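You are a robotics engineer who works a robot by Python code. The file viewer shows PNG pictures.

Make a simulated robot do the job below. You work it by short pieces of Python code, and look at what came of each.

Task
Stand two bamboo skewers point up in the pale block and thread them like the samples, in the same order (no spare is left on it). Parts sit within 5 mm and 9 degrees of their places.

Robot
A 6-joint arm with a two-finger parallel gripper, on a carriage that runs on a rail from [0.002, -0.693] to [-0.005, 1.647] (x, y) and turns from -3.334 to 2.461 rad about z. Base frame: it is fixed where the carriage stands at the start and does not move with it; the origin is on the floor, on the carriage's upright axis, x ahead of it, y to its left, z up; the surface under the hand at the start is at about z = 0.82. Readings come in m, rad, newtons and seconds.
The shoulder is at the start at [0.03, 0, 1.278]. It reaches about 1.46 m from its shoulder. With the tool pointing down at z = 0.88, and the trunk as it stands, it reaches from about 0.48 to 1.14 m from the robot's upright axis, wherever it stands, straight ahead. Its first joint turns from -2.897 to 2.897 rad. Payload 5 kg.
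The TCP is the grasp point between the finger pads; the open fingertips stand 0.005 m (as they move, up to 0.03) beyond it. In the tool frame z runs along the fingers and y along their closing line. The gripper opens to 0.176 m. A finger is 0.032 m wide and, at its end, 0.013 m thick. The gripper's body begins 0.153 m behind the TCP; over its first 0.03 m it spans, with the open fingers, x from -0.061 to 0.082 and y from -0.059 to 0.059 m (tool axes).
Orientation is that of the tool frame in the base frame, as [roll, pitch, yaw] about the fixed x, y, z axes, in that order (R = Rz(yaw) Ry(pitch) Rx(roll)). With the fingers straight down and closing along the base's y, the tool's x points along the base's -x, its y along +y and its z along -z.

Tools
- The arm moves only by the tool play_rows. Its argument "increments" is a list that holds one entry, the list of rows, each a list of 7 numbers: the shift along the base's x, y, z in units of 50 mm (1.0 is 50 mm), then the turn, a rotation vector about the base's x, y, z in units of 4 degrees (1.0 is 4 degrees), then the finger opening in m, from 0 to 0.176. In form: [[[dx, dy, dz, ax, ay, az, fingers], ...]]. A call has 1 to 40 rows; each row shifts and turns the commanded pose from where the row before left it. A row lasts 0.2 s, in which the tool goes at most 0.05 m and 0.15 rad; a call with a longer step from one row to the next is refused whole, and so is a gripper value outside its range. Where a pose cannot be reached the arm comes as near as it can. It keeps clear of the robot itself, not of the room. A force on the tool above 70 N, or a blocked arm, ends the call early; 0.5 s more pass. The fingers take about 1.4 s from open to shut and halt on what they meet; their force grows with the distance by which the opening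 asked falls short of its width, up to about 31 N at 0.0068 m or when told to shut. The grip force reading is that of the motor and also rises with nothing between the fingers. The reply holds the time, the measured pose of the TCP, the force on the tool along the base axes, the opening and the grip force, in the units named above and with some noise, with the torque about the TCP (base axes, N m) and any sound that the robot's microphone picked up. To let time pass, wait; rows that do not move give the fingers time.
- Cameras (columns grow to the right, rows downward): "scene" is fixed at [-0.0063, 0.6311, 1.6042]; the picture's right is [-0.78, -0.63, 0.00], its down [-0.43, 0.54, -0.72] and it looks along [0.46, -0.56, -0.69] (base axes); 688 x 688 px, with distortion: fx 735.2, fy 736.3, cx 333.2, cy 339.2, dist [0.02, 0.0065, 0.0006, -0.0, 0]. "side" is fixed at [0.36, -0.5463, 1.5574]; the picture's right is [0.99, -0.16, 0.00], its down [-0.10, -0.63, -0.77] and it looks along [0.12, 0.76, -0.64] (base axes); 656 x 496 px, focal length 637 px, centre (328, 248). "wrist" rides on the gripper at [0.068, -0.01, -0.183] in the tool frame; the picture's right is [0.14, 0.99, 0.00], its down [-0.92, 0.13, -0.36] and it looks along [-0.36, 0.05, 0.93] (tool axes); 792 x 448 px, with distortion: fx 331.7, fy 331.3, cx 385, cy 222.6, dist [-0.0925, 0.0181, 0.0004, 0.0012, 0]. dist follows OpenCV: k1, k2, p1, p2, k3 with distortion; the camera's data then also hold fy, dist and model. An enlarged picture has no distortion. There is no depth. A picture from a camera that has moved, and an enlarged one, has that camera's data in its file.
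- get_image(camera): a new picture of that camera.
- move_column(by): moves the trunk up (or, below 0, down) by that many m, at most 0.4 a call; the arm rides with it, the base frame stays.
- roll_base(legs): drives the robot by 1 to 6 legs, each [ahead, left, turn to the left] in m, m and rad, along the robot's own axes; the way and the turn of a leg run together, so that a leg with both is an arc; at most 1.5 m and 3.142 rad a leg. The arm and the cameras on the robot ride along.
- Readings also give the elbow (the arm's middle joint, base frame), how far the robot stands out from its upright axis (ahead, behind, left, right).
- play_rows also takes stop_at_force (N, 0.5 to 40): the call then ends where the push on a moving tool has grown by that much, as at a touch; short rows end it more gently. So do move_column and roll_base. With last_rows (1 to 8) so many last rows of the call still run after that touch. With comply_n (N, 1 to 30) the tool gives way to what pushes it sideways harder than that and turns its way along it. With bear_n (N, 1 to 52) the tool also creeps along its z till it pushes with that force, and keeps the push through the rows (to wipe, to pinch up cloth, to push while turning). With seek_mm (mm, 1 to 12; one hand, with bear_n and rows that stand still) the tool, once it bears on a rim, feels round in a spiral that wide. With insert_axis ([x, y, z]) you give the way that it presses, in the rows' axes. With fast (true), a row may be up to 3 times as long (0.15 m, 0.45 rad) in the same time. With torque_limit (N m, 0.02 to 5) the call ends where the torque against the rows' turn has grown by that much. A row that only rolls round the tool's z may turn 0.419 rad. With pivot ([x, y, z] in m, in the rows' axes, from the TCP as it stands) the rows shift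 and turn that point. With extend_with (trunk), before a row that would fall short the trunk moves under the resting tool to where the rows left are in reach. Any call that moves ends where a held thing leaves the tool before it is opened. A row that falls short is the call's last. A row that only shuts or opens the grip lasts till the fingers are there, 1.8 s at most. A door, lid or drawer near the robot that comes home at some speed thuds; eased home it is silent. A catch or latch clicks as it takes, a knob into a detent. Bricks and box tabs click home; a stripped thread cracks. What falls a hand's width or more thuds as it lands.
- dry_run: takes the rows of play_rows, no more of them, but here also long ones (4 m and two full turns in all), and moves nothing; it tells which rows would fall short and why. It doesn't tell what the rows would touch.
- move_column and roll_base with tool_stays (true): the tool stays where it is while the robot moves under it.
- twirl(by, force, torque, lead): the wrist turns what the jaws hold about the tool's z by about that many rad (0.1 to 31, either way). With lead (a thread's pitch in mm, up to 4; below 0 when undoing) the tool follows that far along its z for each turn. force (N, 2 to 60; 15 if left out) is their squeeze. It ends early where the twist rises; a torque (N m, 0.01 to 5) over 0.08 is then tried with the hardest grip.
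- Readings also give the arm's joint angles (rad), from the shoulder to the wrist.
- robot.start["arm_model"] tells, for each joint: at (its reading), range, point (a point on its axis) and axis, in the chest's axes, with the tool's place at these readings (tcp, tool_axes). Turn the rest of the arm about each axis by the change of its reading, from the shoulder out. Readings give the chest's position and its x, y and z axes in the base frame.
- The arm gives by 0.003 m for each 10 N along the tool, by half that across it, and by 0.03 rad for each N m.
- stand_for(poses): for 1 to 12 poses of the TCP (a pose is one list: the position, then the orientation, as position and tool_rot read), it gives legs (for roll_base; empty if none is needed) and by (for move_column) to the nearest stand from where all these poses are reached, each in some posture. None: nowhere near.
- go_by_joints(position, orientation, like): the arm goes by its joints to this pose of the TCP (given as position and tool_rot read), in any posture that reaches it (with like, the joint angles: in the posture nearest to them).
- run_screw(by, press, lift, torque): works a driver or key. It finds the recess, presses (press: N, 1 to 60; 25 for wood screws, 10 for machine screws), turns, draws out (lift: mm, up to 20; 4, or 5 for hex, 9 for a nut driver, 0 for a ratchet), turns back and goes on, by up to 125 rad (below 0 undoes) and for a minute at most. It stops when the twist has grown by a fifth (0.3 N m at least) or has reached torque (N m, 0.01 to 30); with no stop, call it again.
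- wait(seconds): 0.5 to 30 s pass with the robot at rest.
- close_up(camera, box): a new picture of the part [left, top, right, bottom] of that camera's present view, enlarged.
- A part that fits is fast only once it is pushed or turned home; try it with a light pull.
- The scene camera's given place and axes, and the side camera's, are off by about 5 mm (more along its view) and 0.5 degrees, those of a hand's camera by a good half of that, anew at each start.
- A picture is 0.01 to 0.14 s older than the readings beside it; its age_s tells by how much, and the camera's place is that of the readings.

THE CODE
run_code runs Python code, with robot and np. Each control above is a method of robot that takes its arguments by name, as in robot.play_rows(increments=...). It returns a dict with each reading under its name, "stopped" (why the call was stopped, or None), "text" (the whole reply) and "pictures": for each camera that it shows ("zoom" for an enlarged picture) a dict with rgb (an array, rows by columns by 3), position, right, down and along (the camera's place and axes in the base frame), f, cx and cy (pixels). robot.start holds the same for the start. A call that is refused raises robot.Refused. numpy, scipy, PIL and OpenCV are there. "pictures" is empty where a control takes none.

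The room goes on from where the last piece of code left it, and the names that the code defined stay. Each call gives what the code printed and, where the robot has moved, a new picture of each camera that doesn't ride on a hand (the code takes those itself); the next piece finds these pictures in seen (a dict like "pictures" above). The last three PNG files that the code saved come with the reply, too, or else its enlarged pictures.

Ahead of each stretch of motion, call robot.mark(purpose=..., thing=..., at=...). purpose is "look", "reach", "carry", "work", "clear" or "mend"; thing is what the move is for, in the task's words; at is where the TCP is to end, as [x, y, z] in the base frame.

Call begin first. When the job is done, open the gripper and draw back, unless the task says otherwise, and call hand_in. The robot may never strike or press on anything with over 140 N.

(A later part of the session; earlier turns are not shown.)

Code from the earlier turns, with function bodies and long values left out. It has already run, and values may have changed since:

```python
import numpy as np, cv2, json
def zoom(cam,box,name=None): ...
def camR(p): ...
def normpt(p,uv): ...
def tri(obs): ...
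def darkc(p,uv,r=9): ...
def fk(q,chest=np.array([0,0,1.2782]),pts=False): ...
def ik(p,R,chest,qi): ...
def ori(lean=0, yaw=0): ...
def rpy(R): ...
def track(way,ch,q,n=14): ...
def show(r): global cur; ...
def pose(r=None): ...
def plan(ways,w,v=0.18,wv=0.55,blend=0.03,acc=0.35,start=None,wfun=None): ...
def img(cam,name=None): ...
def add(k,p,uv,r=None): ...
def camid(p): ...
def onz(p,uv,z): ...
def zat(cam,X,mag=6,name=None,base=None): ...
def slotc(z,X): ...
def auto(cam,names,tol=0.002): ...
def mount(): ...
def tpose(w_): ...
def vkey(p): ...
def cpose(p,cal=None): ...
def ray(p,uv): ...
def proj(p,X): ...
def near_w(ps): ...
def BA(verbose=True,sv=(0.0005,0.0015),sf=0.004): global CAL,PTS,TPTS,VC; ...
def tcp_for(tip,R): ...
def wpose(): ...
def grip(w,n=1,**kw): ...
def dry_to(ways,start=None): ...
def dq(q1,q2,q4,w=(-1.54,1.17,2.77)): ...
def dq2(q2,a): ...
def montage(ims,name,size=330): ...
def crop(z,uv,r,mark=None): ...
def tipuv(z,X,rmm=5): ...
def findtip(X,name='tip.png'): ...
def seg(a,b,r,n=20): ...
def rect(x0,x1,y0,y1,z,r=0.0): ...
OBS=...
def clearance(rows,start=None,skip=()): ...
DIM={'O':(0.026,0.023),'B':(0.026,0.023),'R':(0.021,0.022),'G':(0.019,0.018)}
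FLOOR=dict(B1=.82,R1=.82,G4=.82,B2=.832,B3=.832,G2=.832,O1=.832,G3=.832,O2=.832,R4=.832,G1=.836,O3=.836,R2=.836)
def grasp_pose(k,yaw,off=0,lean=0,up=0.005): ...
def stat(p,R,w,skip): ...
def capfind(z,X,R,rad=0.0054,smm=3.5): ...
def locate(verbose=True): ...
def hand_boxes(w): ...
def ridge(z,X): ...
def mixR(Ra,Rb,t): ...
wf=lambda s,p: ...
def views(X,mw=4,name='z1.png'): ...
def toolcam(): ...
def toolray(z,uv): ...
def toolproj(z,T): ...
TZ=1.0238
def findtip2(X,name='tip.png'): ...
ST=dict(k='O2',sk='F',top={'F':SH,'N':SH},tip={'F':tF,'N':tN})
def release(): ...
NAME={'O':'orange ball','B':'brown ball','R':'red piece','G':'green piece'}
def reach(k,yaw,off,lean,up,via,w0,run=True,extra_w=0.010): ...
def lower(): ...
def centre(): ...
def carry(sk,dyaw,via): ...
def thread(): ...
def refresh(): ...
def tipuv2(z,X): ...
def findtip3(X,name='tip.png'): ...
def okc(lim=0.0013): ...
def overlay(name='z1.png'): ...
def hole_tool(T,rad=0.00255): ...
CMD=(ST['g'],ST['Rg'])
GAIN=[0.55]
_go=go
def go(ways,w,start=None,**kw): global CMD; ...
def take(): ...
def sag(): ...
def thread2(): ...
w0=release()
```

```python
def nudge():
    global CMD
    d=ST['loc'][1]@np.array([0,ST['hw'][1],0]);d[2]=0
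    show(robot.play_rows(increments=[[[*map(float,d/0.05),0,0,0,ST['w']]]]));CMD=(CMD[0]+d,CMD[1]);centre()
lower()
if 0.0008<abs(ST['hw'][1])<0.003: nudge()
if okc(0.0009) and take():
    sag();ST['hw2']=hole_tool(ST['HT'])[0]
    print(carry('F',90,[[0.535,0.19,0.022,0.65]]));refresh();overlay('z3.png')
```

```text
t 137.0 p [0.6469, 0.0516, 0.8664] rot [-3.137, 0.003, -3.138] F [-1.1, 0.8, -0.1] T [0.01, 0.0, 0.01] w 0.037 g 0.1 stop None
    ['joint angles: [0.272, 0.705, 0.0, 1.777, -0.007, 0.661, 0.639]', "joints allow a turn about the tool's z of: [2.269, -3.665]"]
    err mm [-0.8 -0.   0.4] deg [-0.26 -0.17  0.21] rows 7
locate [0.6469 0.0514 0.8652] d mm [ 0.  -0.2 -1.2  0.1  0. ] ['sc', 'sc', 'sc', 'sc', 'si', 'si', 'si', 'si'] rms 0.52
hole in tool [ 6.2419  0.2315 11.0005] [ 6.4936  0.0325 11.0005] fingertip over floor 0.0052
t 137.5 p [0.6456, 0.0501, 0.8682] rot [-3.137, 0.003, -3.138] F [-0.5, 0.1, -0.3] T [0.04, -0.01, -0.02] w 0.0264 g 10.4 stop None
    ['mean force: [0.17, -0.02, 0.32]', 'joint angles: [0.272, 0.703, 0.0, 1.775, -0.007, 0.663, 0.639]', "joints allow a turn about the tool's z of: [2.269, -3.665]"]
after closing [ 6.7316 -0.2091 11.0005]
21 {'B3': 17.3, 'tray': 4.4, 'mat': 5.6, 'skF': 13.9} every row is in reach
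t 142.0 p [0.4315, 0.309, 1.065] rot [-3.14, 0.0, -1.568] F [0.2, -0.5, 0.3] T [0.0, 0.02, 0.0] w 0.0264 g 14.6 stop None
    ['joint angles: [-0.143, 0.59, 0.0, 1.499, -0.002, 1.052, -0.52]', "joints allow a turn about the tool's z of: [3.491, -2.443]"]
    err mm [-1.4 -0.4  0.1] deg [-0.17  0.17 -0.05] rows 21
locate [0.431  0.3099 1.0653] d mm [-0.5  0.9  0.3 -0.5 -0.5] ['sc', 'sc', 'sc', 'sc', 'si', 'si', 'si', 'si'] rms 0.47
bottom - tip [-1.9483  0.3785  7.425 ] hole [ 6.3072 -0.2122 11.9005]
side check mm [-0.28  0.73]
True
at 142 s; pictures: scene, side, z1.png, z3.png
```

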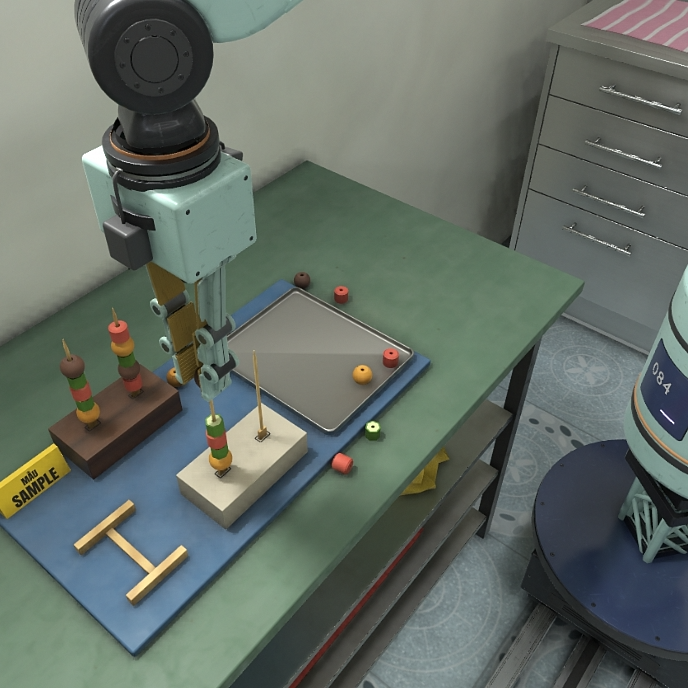

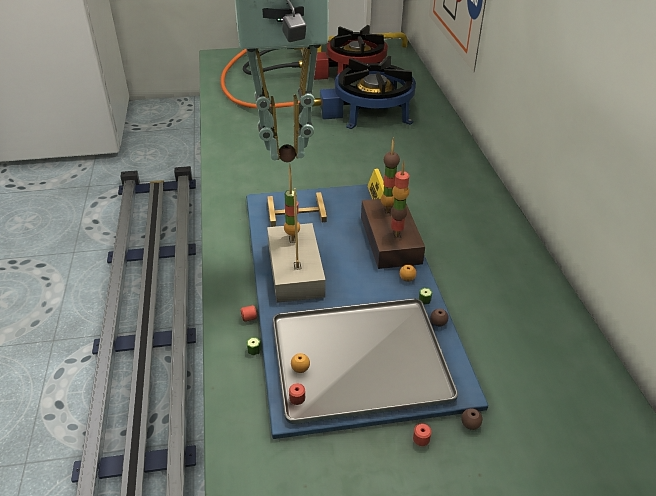

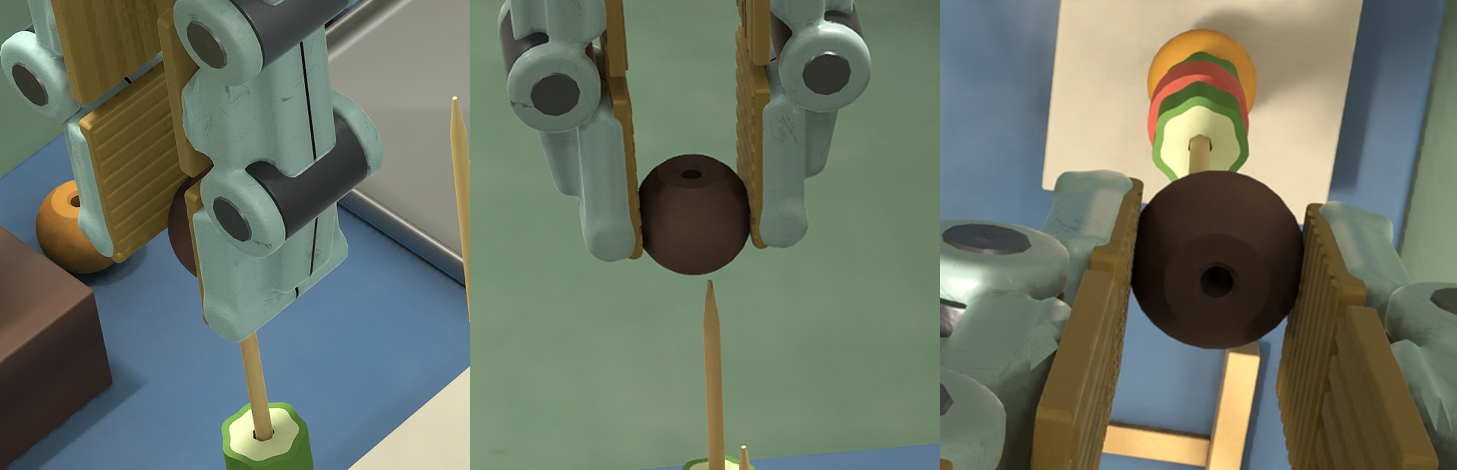

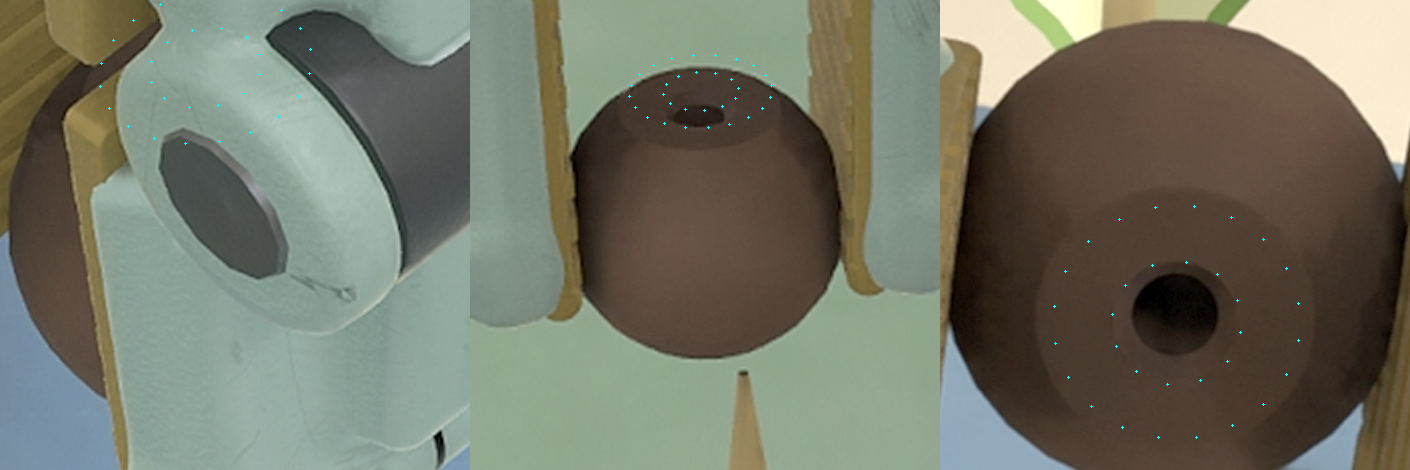

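```python
DIM['B']=(0.0264,0.0235)
def thread():
    k,sk=ST['k'],ST['sk'];pl,Rl=ST['loc'];Rt=ST['Rt'];tip=ST['tip'][sk];BOT=ST['BOT'];zt=ST['top'][sk]
    S0=PTS['slot'+sk];f=(zt-0.86)/(TZ-0.86)*0.5;end=np.r_[S0[:2]*(1-f)+tip[:2]*f,zt-0.0003]-Rt@BOT
    robot.mark(purpose='work',thing=NAME[k[0]]+' onto the skewer',at=end.tolist());h=0.003
    if np.linalg.norm((pl+Rl@BOT-tip)[:2])>0.0016:
        go([(tip+[0,0,0.003]-Rt@BOT,Rt)],ST['wg'],v=0.025,acc=0.05,start=(pl,Rl),stop_at_force=4.5)
        pl,Rl=ST['loc']=locate();e=pl+Rl@BOT-tip;print('bottom - tip',e*1000);h=0.0005
        if np.linalg.norm(e[:2])>0.0017: return False
    r=go([(tip+[0,0,h]-Rt@BOT,Rt),(end,Rt)],ST['wg'],v=0.025,acc=0.03,blend=0.002,start=(pl,Rl),stop_at_force=4.5)
    pl,Rl=ST['loc']=locate();b=pl+Rl@BOT;print('bottom',b,'wanted z',round(zt,4))
    views(b+[0,0,0.008],name='z2.png')
    return abs(b[2]-zt)<0.0025
print(thread2())
```

```text
t 142.9 p [0.4338, 0.3097, 1.0622] rot [-3.135, 0.007, -1.568] F [-0.3, 0.2, 1.4] T [-0.03, -0.01, 0.0] w 0.0264 g 14.1 stop None
    ['joint angles: [-0.14, 0.592, 0.0, 1.506, -0.005, 1.035, -0.522]', "joints allow a turn about the tool's z of: [3.491, -2.443]"]
    err mm [1.  0.4 1.3] deg [ 0.23 -0.11 -0.05] rows 3
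locate [0.4345 0.3097 1.0614] d mm [ 0.7  0.  -0.8 -0.5 -0.6] ['sc', 'sc', 'sc', 'sc', 'si', 'si', 'si', 'si'] rms 0.56
bottom - tip [1.7397 0.5441 3.4434]
False
at 143 s; pictures: scene, side, 588_zoom.png, 590_zoom.png
```

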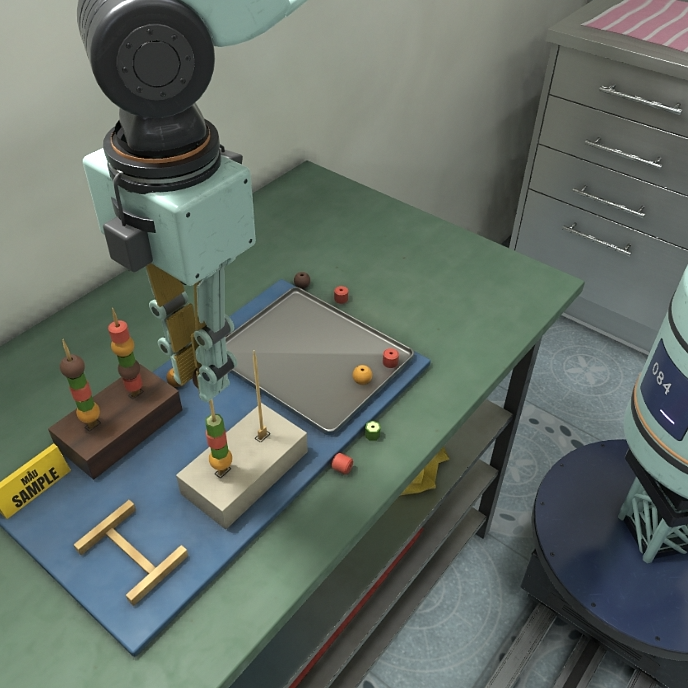

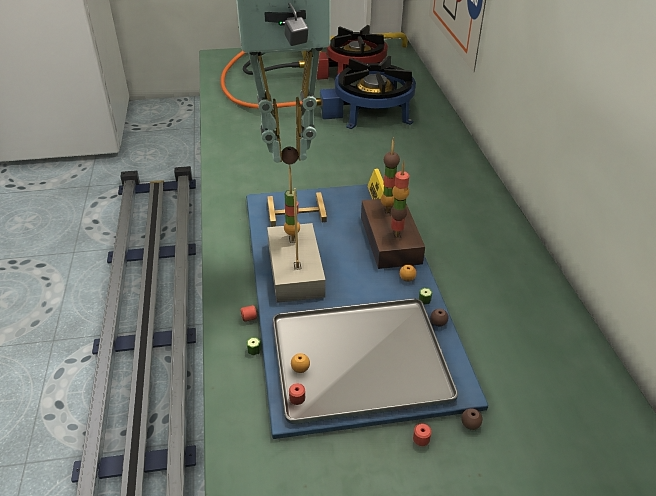

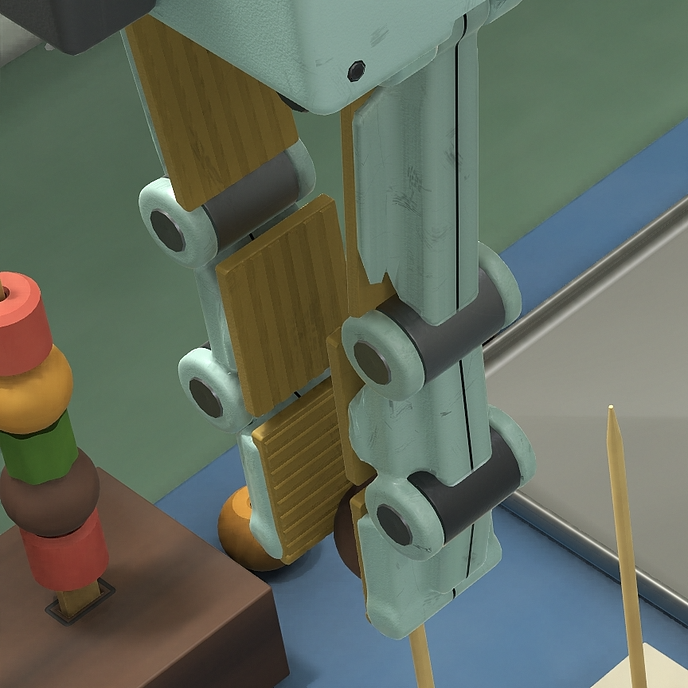

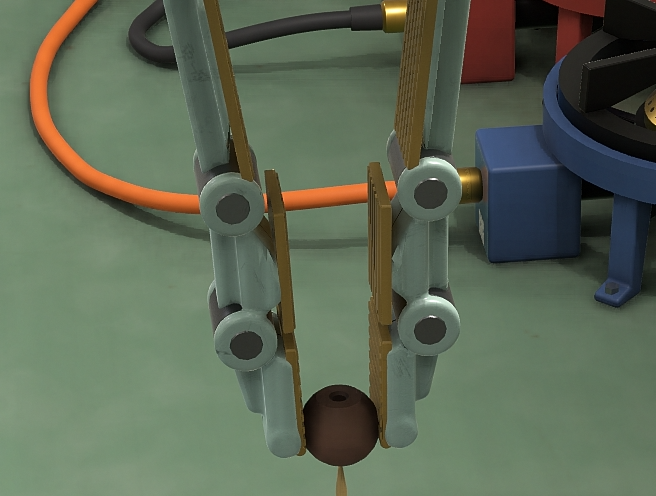

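```python
def thread():
    k,sk=ST['k'],ST['sk'];pl,Rl=ST['loc'];Rt=ST['Rt'];tip=ST['tip'][sk];BOT=ST['BOT'];zt=ST['top'][sk]
    S0=PTS['slot'+sk];f=(zt-0.86)/(TZ-0.86)*0.5;end=np.r_[S0[:2]*(1-f)+tip[:2]*f,zt-0.0003]-Rt@BOT
    robot.mark(purpose='work',thing=NAME[k[0]]+' onto the skewer',at=end.tolist());h=min(0.003,(pl+Rl@BOT-tip)[2]*0.35)
    r=go([(tip+[0,0,h]-Rt@BOT,Rt),(end,Rt)],ST['wg'],v=0.025,acc=0.03,blend=0.002,start=(pl,Rl),stop_at_force=4.5)
    pl,Rl=ST['loc']=locate();b=pl+Rl@BOT;print('bottom',b,'wanted z',round(zt,4))
    views(b+[0,0,0.008],name='z2.png')
    return abs(b[2]-zt)<0.0025
GAIN[0]=0.35;print(thread());GAIN[0]=0.45
```

```text
t 146.5 p [0.4339, 0.308, 1.0031] rot [-3.133, 0.007, -1.568] F [0.6, -0.5, 0.9] T [-0.04, 0.01, 0.0] w 0.0264 g 14.1 stop None
    ['joint angles: [-0.141, 0.632, 0.0, 1.566, -0.005, 0.935, -0.518]', "joints allow a turn about the tool's z of: [3.491, -2.443]"]
    err mm [ 0.5 -1.3  1.5] deg [ 0.23 -0.23 -0.05] rows 17
locate [0.4334 0.309  1.0023] d mm [-0.5  1.  -0.8 -0.5 -0.6] ['sc', 'sc', 'sc', 'sc', 'si', 'si', 'si', 'si'] rms 0.54
bottom [0.4338 0.3025 0.9682] wanted z 0.9678
True
at 146 s; pictures: scene, side, z2.png
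```

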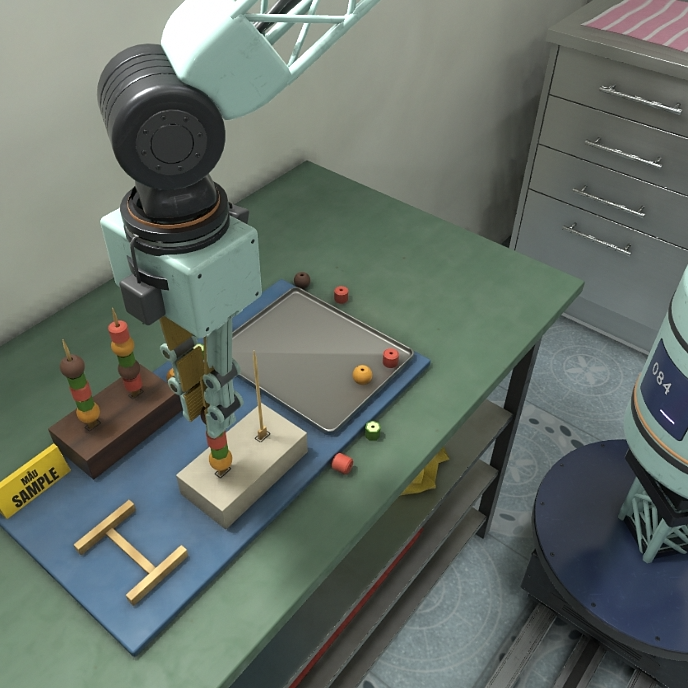

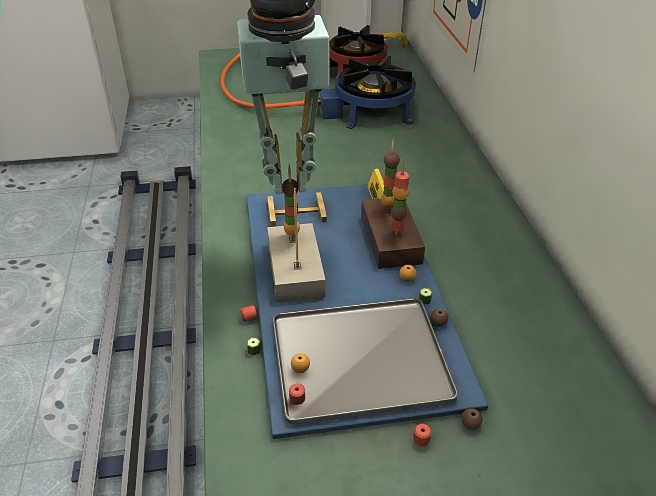

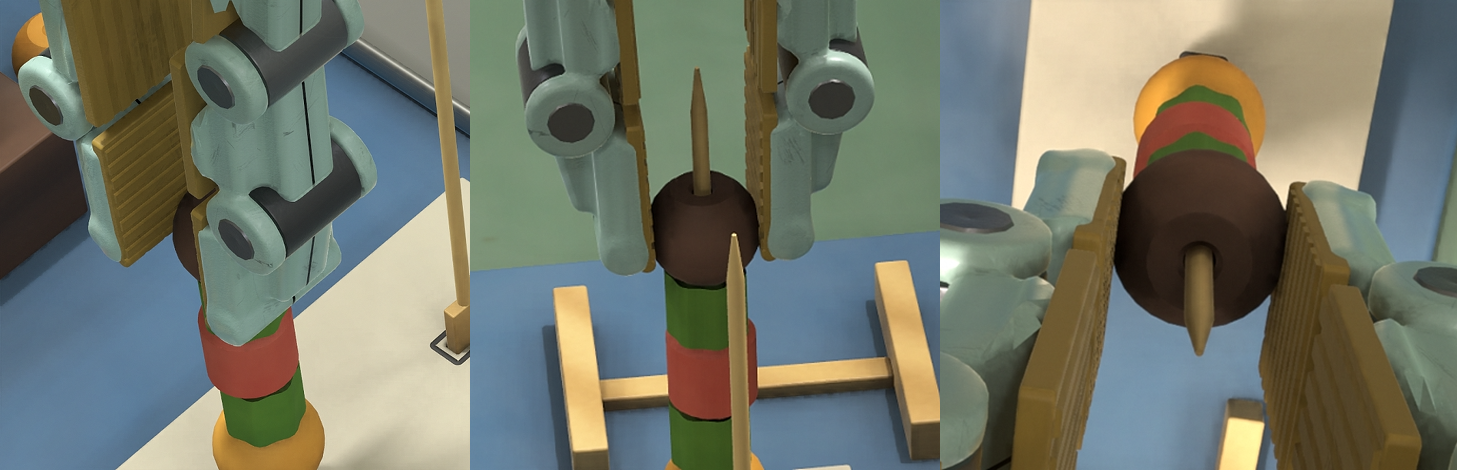

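```python
def pick_and_carry(sk,dyaw,via,lim):
    lower()
    if lim<abs(ST['hw'][1])<0.003: nudge()
    if okc(lim+0.0003) and take():
        sag();ST['hw2']=hole_tool(ST['HT'])[0]
        ok=carry(sk,dyaw,via);print(ok)
        if ok: refresh()
        overlay('z3.png');return ok
def nudge():
    global CMD
    d=ST['loc'][1]@np.array([0,ST['hw'][1],0])*0.6;d[2]=0
    show(robot.play_rows(increments=[[[*map(float,d/0.05),0,0,0,ST['w']]]]));CMD=(CMD[0]+d,CMD[1]);centre()
w0=release()
if reach('R1',90,0.002,0,0.006,[[0.495,0.19,1.085,0.5]],w0):
    ST['tip']['N']=findtip3(ST['tip']['N'],'z2.png')
    pick_and_carry('N',0,[[0.47,0.14,0.022,0.7]],0.0016)
```

```text
t 147.2 p [0.4321, 0.3081, 1.0017] rot [-3.133, 0.007, -1.568] F [-0.3, -0.3, -0.1] T [0.02, -0.02, 0.0] w 0.0366 g 0.1 stop None
    ['mean force: [-0.15, -0.29, -0.03]', 'joint angles: [-0.141, 0.634, 0.0, 1.566, -0.005, 0.934, -0.518]', "joints allow a turn about the tool's z of: [3.491, -2.443]"]
24 {'R1': 12.5, 'tray': 25.4, 'mat': 23.8, 'skF': 3.4} tall things later 27.9 every row is in reach
t 152.6 p [0.5631, -0.0838, 0.881] rot [-3.139, -0.007, -1.567] F [0.2, -1.1, -0.2] T [0.02, 0.0, -0.03] w 0.0325 g 0.0 stop None
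    ['joint angles: [0.365, 0.548, 0.0, 2.112, -0.014, 0.485, -1.018]', "joints allow a turn about the tool's z of: [4.014, -1.92]"]
    err mm [1.7 0.2 1. ] deg [-0.4  -0.15  0.22] rows 24
locate [ 0.5629 -0.0845  0.8799] d mm [-0.2 -0.7 -1.1 -0.  -0.1] ['sc', 'sc', 'sc', 'sc', 'si', 'si', 'si', 'si'] rms 0.42
to target [ -1.4   0.5 -25.9]
tip [0.4362 0.2343 1.0268] [3.3 3.3] single [array([0.4345, 0.2325, 1.0238]), array([0.4397, 0.2419, 1.0238])]
Traceback (most recent call last):
  File "code62", line 16, in <module>
    ST['tip']['N']=findtip3(ST['tip']['N'],'z2.png')
                   ~~~~~~~~^^^^^^^^^^^^^^^^^^^^^^^^^
  File "code51", line 16, in findtip3
    assert max(e)<0.35 and abs(P[2]-TZ)<0.0007,'tip unsure'
           ^^^^^^^^^^^^^^^^^^^^^^^^^^^^^^^^^^^
AssertionError: tip unsure
at 153 s; pictures: scene, side, z2.png
```

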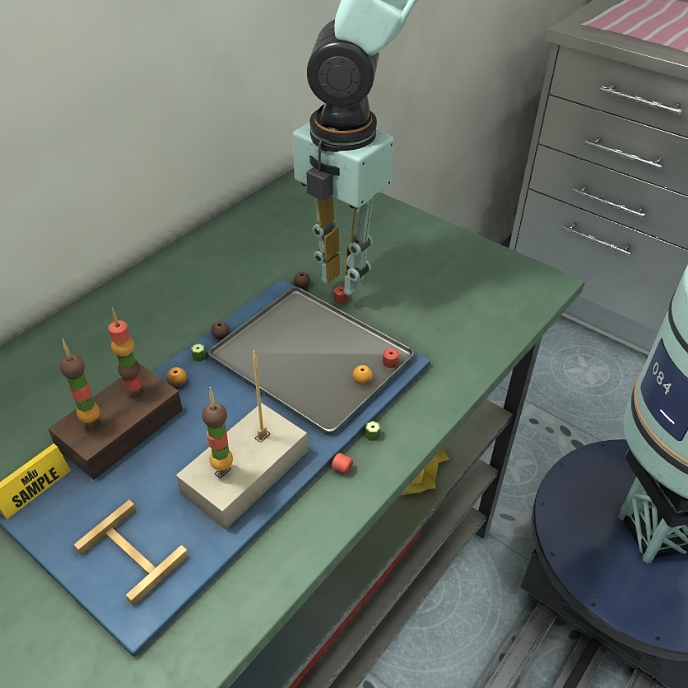

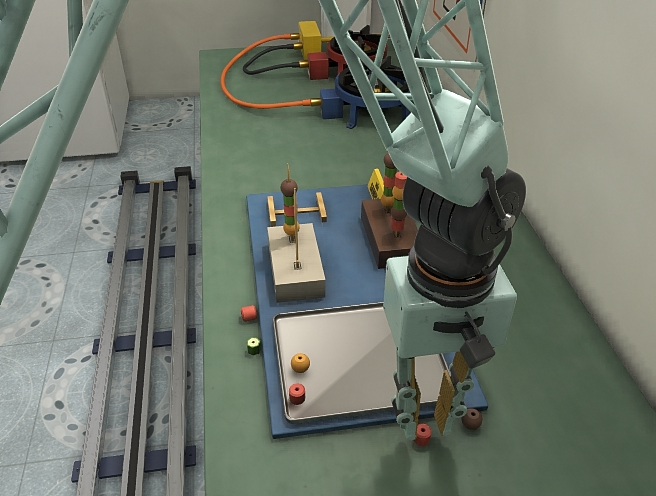

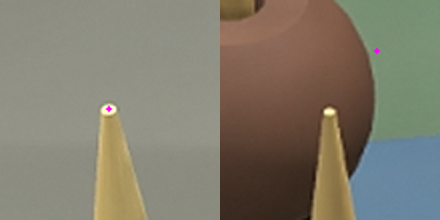

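```python
def findtip4(X,name='tip.png'):
    za=zat('scene',X,8);ua=tipuv2(za,X);X1=onz(za,ua,TZ)-[0.00015,0,0]
    zb=zat('side',X1,8);ub=tipuv(zb,X1,0.8)
    montage([crop(za,ua,55,[ua]),crop(zb,proj(zb,X1),55,[ub])],name,220)
    P,e=tri([(za,ua),(zb,ub)]);print('tip',P,np.round(e,2),'scene only',X1)
    assert np.linalg.norm(X1-X)<0.005
    return X1
findtip4(ST['tip']['F'])
ST['tip']['N']=findtip4(ST['tip']['N'],'z2.png')
pick_and_carry('N',0,[[0.47,0.14,0.022,0.7]],0.0016)
```

```text
tip [0.4312 0.3028 1.0238] [0.11 0.11] scene only [0.4311 0.3028 1.0238]
tip [0.4343 0.2326 1.0239] [0.14 0.14] scene only [0.4344 0.2325 1.0238]
t 154.2 p [0.5618, -0.0827, 0.8534] rot [3.137, -0.003, -1.576] F [0.9, 0.8, 0.4] T [-0.03, 0.01, -0.02] w 0.0325 g 0.2 stop None
    ['joint angles: [0.368, 0.585, 0.0, 2.122, 0.005, 0.44, -1.028]', "joints allow a turn about the tool's z of: [4.014, -1.92]"]
    err mm [ 0.4  1.3 -0.6] deg [-0.17  0.26 -0.3 ] rows 7
locate [ 0.5623 -0.0841  0.8535] d mm [ 0.5 -1.4  0.1 -0.  -0. ] ['sc', 'sc', 'sc', 'sc', 'si', 'si', 'si', 'si'] rms 0.44
hole in tool [-2.2205  0.8269 12.6   ] [-1.7104  0.6182 12.6   ] fingertip over floor 0.0055
t 155.5 p [0.5617, -0.0828, 0.8536] rot [3.137, -0.003, -1.576] F [0.3, -0.4, -0.2] T [0.01, 0.03, -0.03] w 0.0225 g 18.0 stop None
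    ['mean force: [0.02, -0.08, 0.05]', 'joint angles: [0.368, 0.585, 0.0, 2.122, 0.005, 0.44, -1.028]', "joints allow a turn about the tool's z of: [4.014, -1.92]"]
after closing [-1.6954 -0.0715 12.6   ]
21 {'skN': 13.0, 'tray': 23.6, 'mat': 13.1} every row is in reach
t 160.2 p [0.4351, 0.2292, 1.067] rot [3.137, -0.001, -1.576] F [0.7, -1.4, 0.0] T [-0.02, 0.01, -0.03] w 0.0225 g 18.8 stop None
    ['joint angles: [-0.084, 0.499, 0.0, 1.669, 0.005, 0.977, -0.574]', "joints allow a turn about the tool's z of: [3.491, -2.443]"]
    err mm [ 0.6 -1.5  1.8] deg [ 0.11 -0.    0.  ] rows 21
locate [0.4353 0.2297 1.0668] d mm [ 0.2  0.5 -0.2 -0.5 -0.5] ['sc', 'sc', 'sc', 'sc', 'si', 'si', 'si', 'si'] rms 0.5
bottom - tip [ 0.7854 -0.9403  8.6345] hole [-2.058 -0.017 13.5  ]
side check mm [-0.36 -0.13]
True
at 160 s; pictures: scene, side, z2.png, z1.png, z3.png
```

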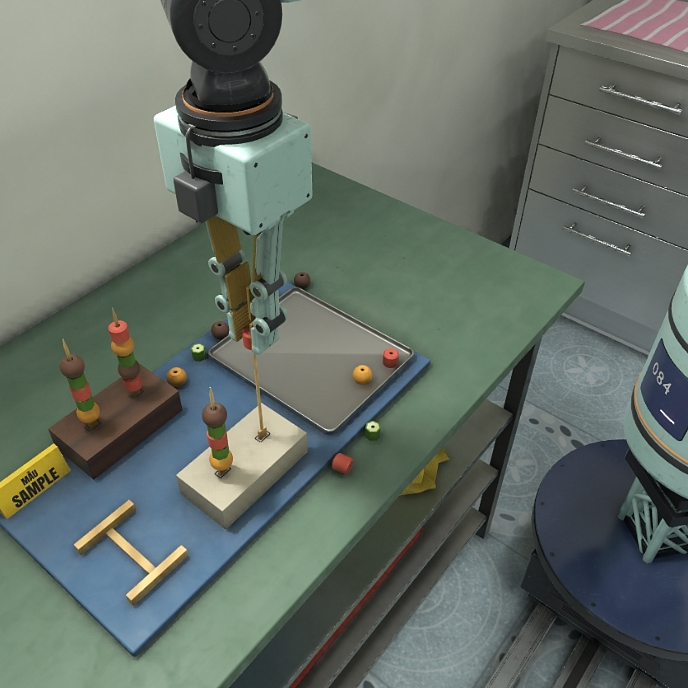

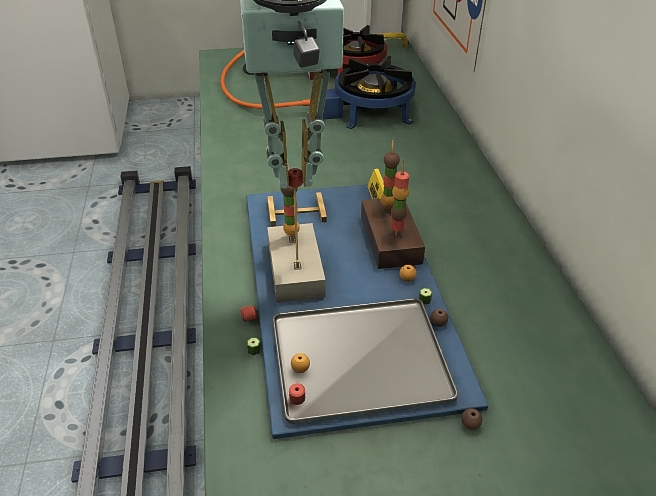

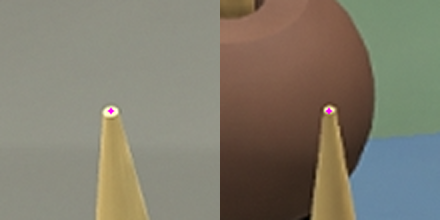

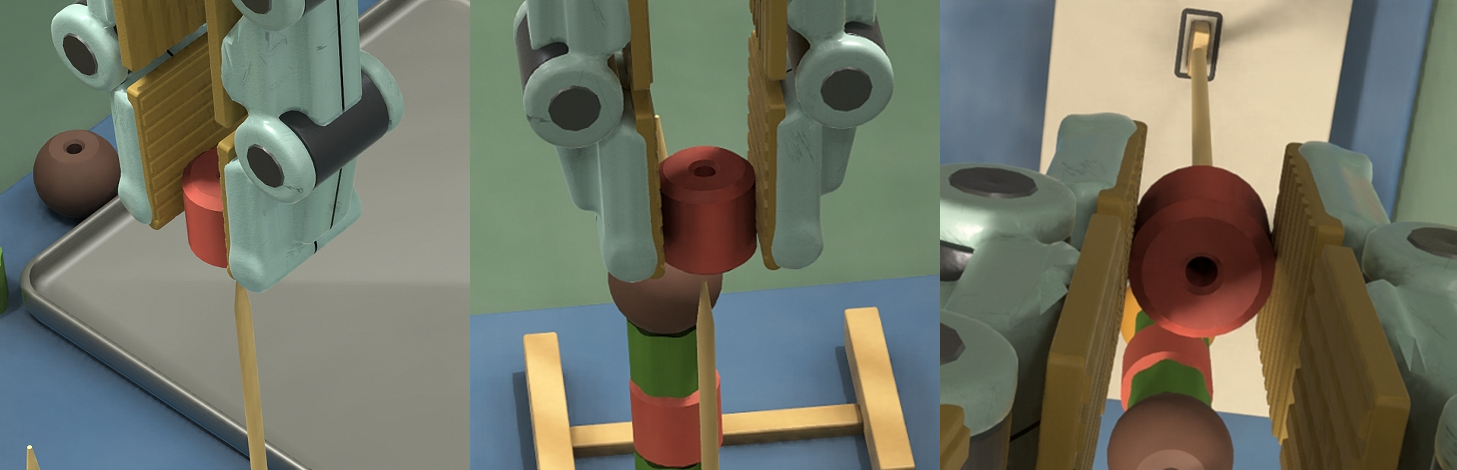

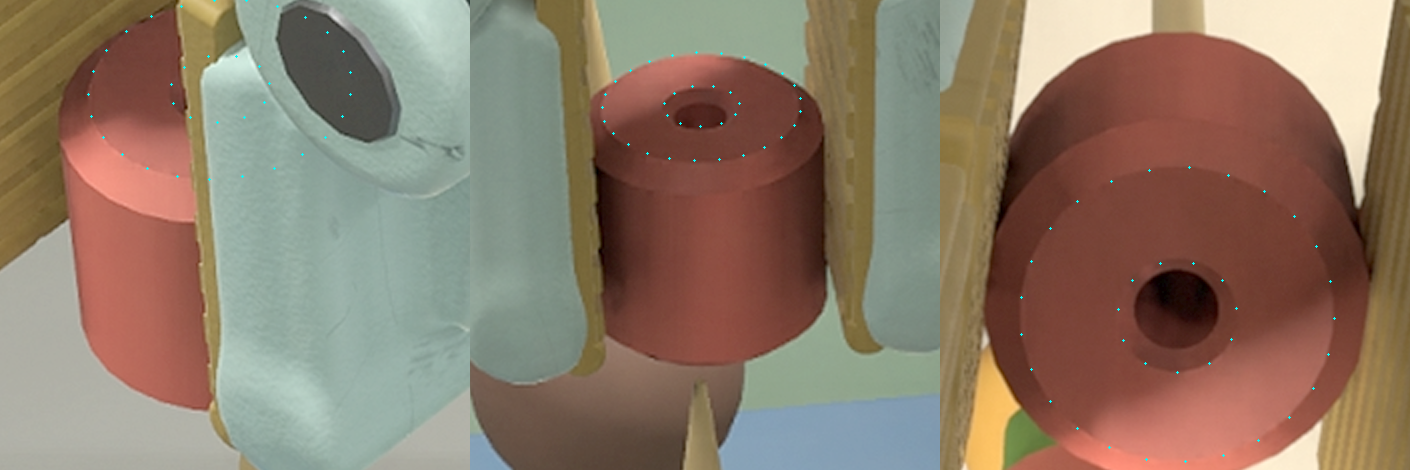

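```python
ok=thread();print(ok)
if ok:
    w0=release()
    if reach('B1',90,0.008,0,0.006,[[0.50,0.13,1.085,0.5]],w0):
        ST['tip']['N']=findtip4(ST['tip']['N'],'z3.png')
        pl,Rl=ST['loc'];T_=Rl.T@(PTS['B1']-pl);print(T_*1000,hole_tool(T_)[0]*1000)
        views(PTS['B1']+[0,0,0.005])
```

```text
t 167.1 p [0.436, 0.229, 0.9209] rot [3.137, -0.003, -1.576] F [0.0, -0.5, 0.1] T [-0.02, 0.01, 0.0] w 0.0225 g 18.5 stop None
    ['joint angles: [-0.084, 0.63, 0.0, 1.784, 0.005, 0.73, -0.576]', "joints allow a turn about the tool's z of: [3.491, -2.443]"]
    err mm [ 1.7 -1.9  1. ] deg [0. 0. 0.] rows 34
locate [0.435  0.2302 0.9213] d mm [-1.   1.2  0.4 -0.4 -0.6] ['sc', 'sc', 'sc', 'sc', 'si', 'si', 'si', 'si'] rms 0.55
bottom [0.4349 0.232  0.8869] wanted z 0.8858
True
t 167.9 p [0.4359, 0.229, 0.9206] rot [3.137, -0.003, -1.576] F [0.0, 0.2, 0.3] T [0.02, -0.01, -0.01] w 0.0324 g 0.0 stop None
    ['mean force: [0.09, -0.07, 0.13]', 'joint angles: [-0.084, 0.632, 0.0, 1.785, 0.005, 0.73, -0.576]', "joints allow a turn about the tool's z of: [3.491, -2.443]"]
25 {'skN': 3.6, 'block': 23.4, 'B1': 14.7, 'tray': 19.6, 'mat': 22.0} tall things later 30 every row is in reach
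t 173.4 p [0.6336, -0.0745, 0.8835] rot [3.139, -0.002, -1.576] F [-0.8, -0.3, -0.6] T [-0.04, -0.03, 0.03] w 0.0365 g 0.1 stop None
    ['joint angles: [0.407, 0.607, 0.0, 1.96, -0.005, 0.578, -1.059]', "joints allow a turn about the tool's z of: [4.014, -1.92]"]
    err mm [-0.6  2.1  2. ] deg [-0.11  0.15 -0.3 ] rows 25
locate [ 0.6339 -0.0748  0.8814] d mm [ 0.3 -0.3 -2.1  0.1 -0. ] ['sc', 'sc', 'sc', 'sc', 'si', 'si', 'si', 'si'] rms 0.73
to target [  0.3  -1.9 -27.4]
tip [0.4347 0.2326 1.0238] [0.14 0.14] scene only [0.4347 0.2326 1.0238]
[-6.2294 -0.37   39.0565] [-5.9474 -0.655  39.0565]
at 173 s; pictures: scene, side, z2.png, z3.png, z1.png
```

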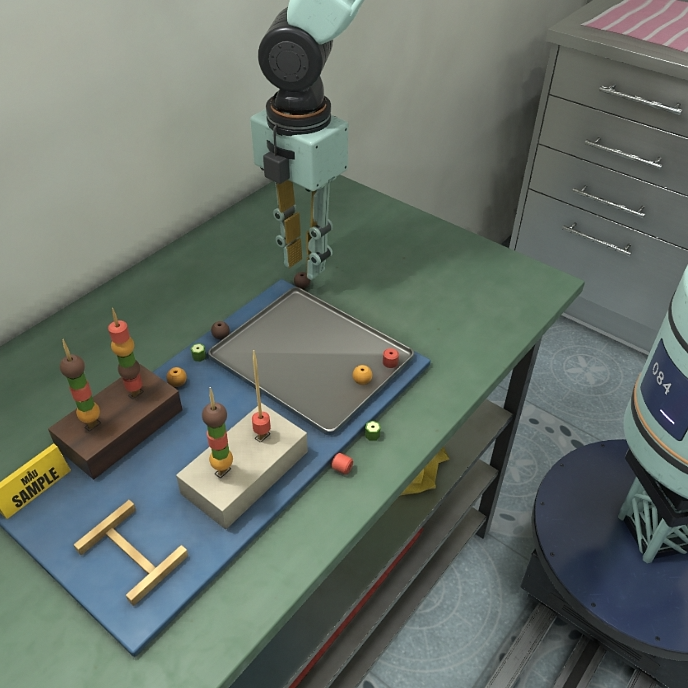

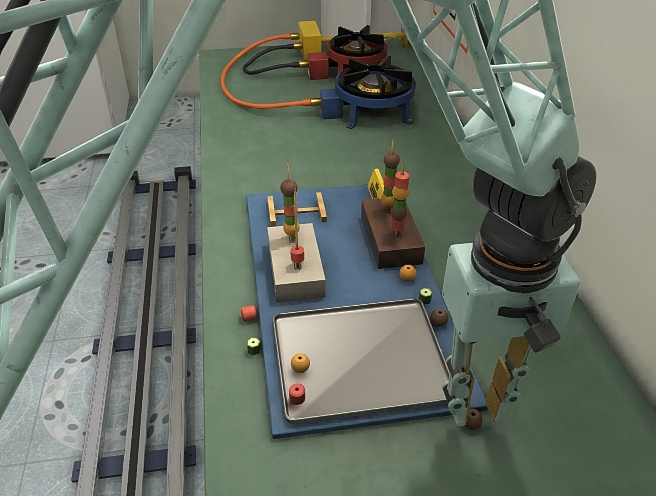

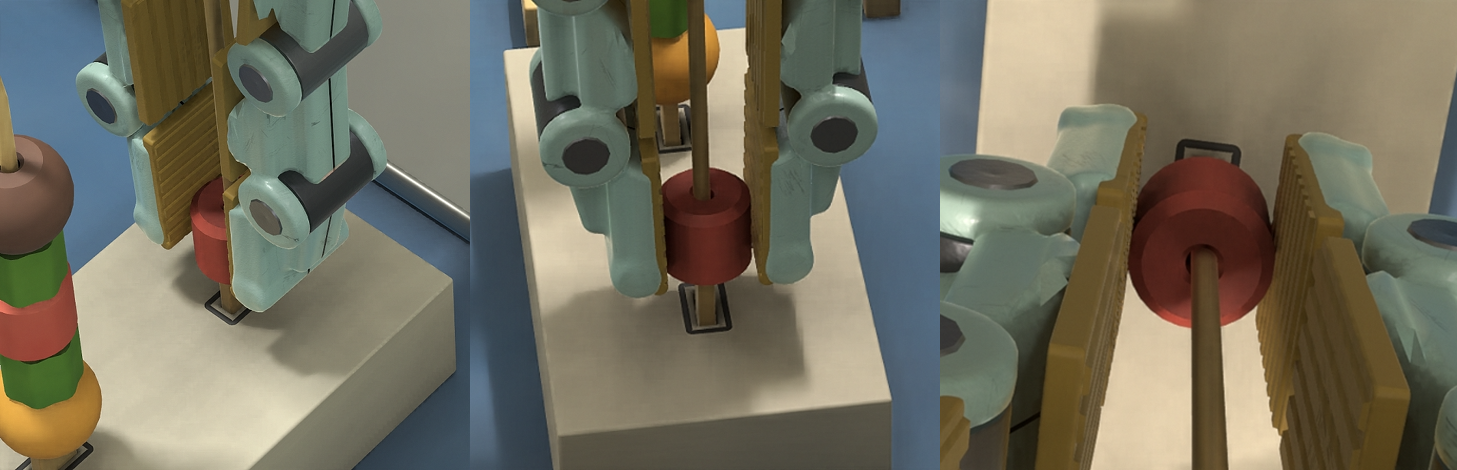

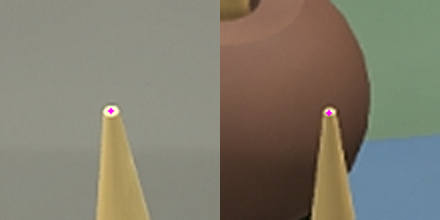

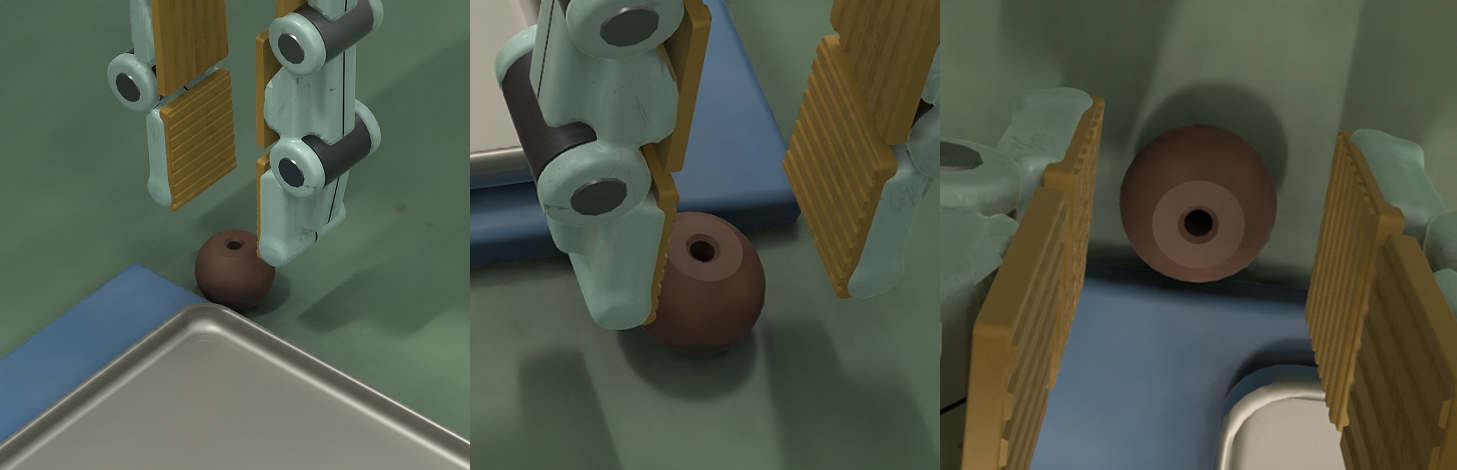

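```python
pick_and_carry('N',0,[[0.49,0.145,0.022,0.7]],0.0008)
```

```text
t 175.0 p [0.6349, -0.0776, 0.8549] rot [3.14, -0.003, -1.567] F [0.5, -0.1, 0.5] T [-0.03, 0.04, -0.02] w 0.0365 g 0.0 stop None
    ['joint angles: [0.41, 0.642, 0.0, 1.972, -0.005, 0.529, -1.072]', "joints allow a turn about the tool's z of: [4.014, -1.92]"]
    err mm [ 0.7 -1.   0.9] deg [-0.17  0.09  0.22] rows 7
locate [ 0.6346 -0.0768  0.8531] d mm [-0.3  0.8 -1.8  0.   0. ] ['sc', 'sc', 'sc', 'sc', 'si', 'si', 'si', 'si'] rms 0.62
hole in tool [-8.1897  0.2827 10.8029] [-7.7038 -0.0094 10.8029] fingertip over floor 0.0051
t 176.2 p [0.6348, -0.0776, 0.855] rot [3.14, -0.003, -1.567] F [-0.2, -1.1, -0.1] T [0.04, 0.0, 0.03] w 0.0268 g 17.4 stop None
    ['mean force: [-0.25, -0.17, 0.09]', 'joint angles: [0.41, 0.642, 0.0, 1.972, -0.005, 0.529, -1.072]', "joints allow a turn about the tool's z of: [4.014, -1.92]"]
after closing [-7.6551 -0.0693 10.8029]
22 {'skN': 13.6, 'tray': 16.4, 'mat': 5.8} every row is in reach
t 180.9 p [0.4348, 0.2258, 1.0657] rot [3.14, -0.003, -1.567] F [0.9, 0.5, -0.4] T [-0.01, 0.0, 0.02] w 0.0268 g 17.4 stop None
    ['joint angles: [-0.084, 0.496, 0.0, 1.679, 0.0, 0.97, -0.581]', "joints allow a turn about the tool's z of: [3.491, -2.443]"]
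    err mm [-0.1  1.   0.9] deg [0. 0. 0.] rows 22
locate [0.4345 0.2256 1.0646] d mm [-0.3 -0.2 -1.1 -0.5 -0.6] ['sc', 'sc', 'sc', 'sc', 'si', 'si', 'si', 'si'] rms 0.54
bottom - tip [-0.3509  0.847   6.7749] hole [-8.0315 -0.0044 11.7029]
side check mm [0.19 0.32]
True
at 181 s; pictures: scene, side, z1.png, z3.png
```

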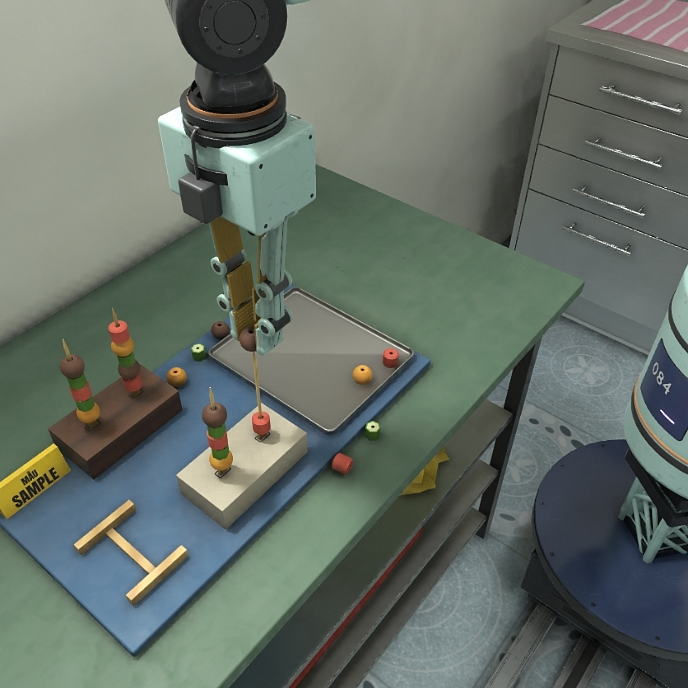

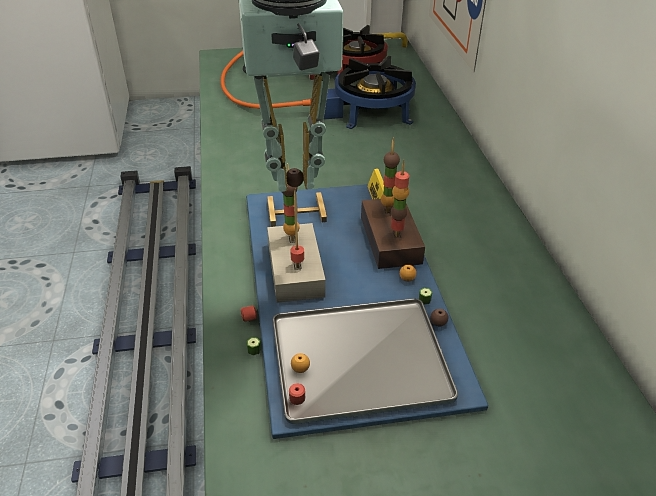

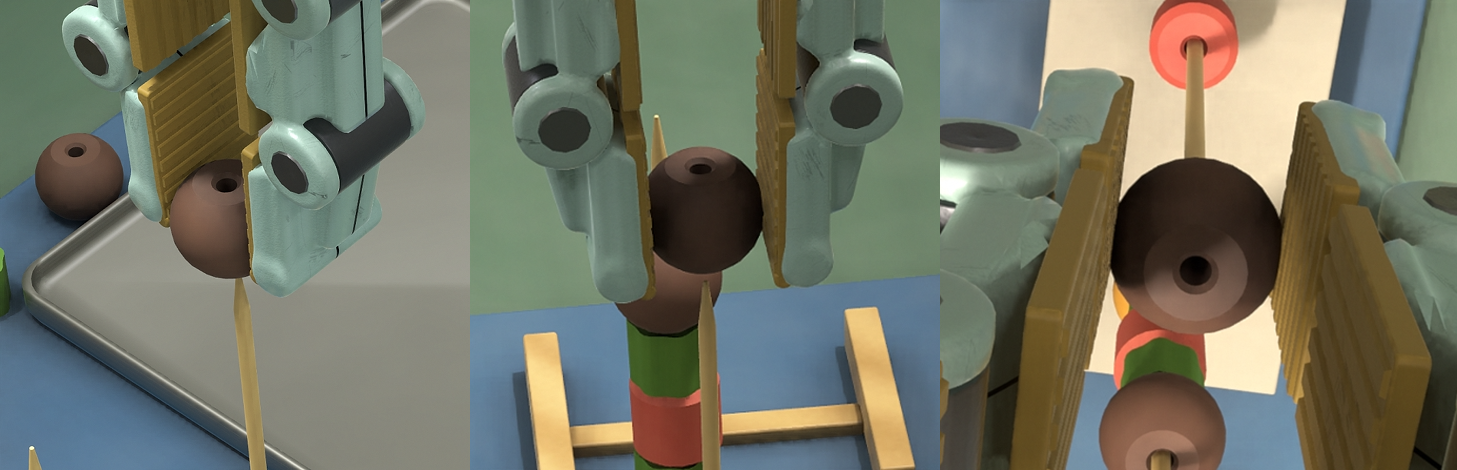

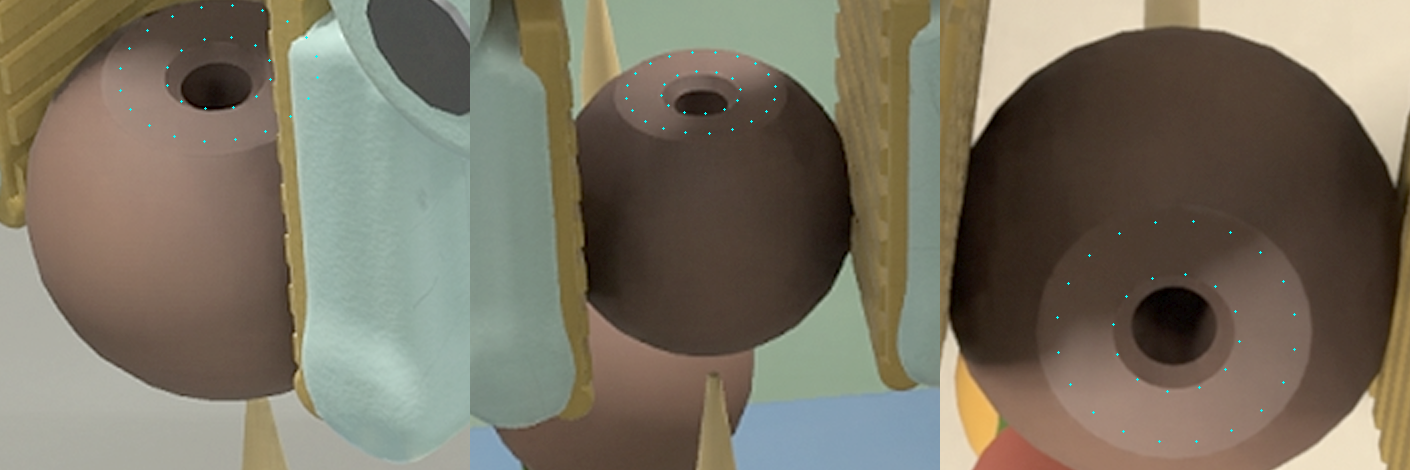

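```python
for yaw,o in ((45,-.006),(50,-.007),(55,-.008)): print(yaw,o,stat(*grasp_pose('G2',yaw,o,0,0.005),0.028,['G2']))
ok=thread();print(ok)
if ok:
    w0=release()
    if reach('G2',52,-0.007,0,0.005,[[0.565,0.175,1.075,0.7]],w0,extra_w=0.009):
        ST['tip']['N']=findtip4(ST['tip']['N'],'z3.png')
        pl,Rl=ST['loc'];T_=Rl.T@(PTS['G2']-pl);print(T_*1000,hole_tool(T_)[0]*1000)
        views(PTS['G2']+[0,0,0.005],mw=3)
```

```text
45 -0.006 {'B3': 12.9, 'O1': 9.9, 'tray': 6.3, 'mat': 4.5}
50 -0.007 {'B3': 15.4, 'O1': 9.0, 'tray': 5.6, 'mat': 4.5}
55 -0.008 {'B3': 18.2, 'O1': 8.0, 'tray': 5.1, 'mat': 4.5}
t 186.9 p [0.4338, 0.2234, 0.9422] rot [3.14, -0.003, -1.567] F [0.7, 0.8, -0.4] T [-0.04, -0.03, -0.01] w 0.0268 g 18.1 stop None
    ['joint angles: [-0.084, 0.602, 0.0, 1.787, -0.002, 0.756, -0.581]', "joints allow a turn about the tool's z of: [3.491, -2.443]"]
    err mm [-0.6 -1.5  0.7] deg [0. 0. 0.] rows 29
locate [0.4337 0.2241 0.9421] d mm [-0.1  0.7 -0.1 -0.5 -0.6] ['sc', 'sc', 'sc', 'sc', 'si', 'si', 'si', 'si'] rms 0.45
bottom [0.4335 0.2319 0.9081] wanted z 0.9078
True
t 187.7 p [0.4338, 0.2233, 0.942] rot [3.14, -0.003, -1.567] F [-0.5, -0.9, 0.4] T [0.01, -0.01, 0.0] w 0.0367 g 0.1 stop None
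    ['mean force: [0.04, -0.14, -0.1]', 'joint angles: [-0.084, 0.602, 0.0, 1.787, -0.002, 0.756, -0.581]', "joints allow a turn about the tool's z of: [3.491, -2.443]"]
21 {'skN': 4.8, 'B3': 20.1, 'G2': 9.7, 'O1': 13.9, 'tray': 17.6, 'mat': 27.5} tall things later 25.5 every row is in reach
t 192.2 p [0.639, 0.1699, 0.8876] rot [3.139, 0.0, -2.23] F [0.1, 0.2, -0.3] T [0.01, 0.05, 0.0] w 0.0278 g 0.1 stop None
    ['joint angles: [0.157, 0.759, 0.0, 1.588, 0.002, 0.794, -0.159]', "joints allow a turn about the tool's z of: [3.142, -2.793]"]
    err mm [ 1.4  1.5 -0.4] deg [0.09 0.12 0.23] rows 21
locate [0.6374 0.169  0.8868] d mm [-1.6 -0.9 -0.8  0.  -0.1] ['si', 'si', 'si', 'si'] rms 0.63
to target [  0.3  -0.6 -21.8]
tip [0.4339 0.2326 1.0238] [0.13 0.13] scene only [0.4339 0.2326 1.0238]
[ 7.3125 -0.6278 37.0225] [ 7.187  -0.5338 37.0225]
at 192 s; pictures: scene, side, z2.png, z3.png, z1.png
```

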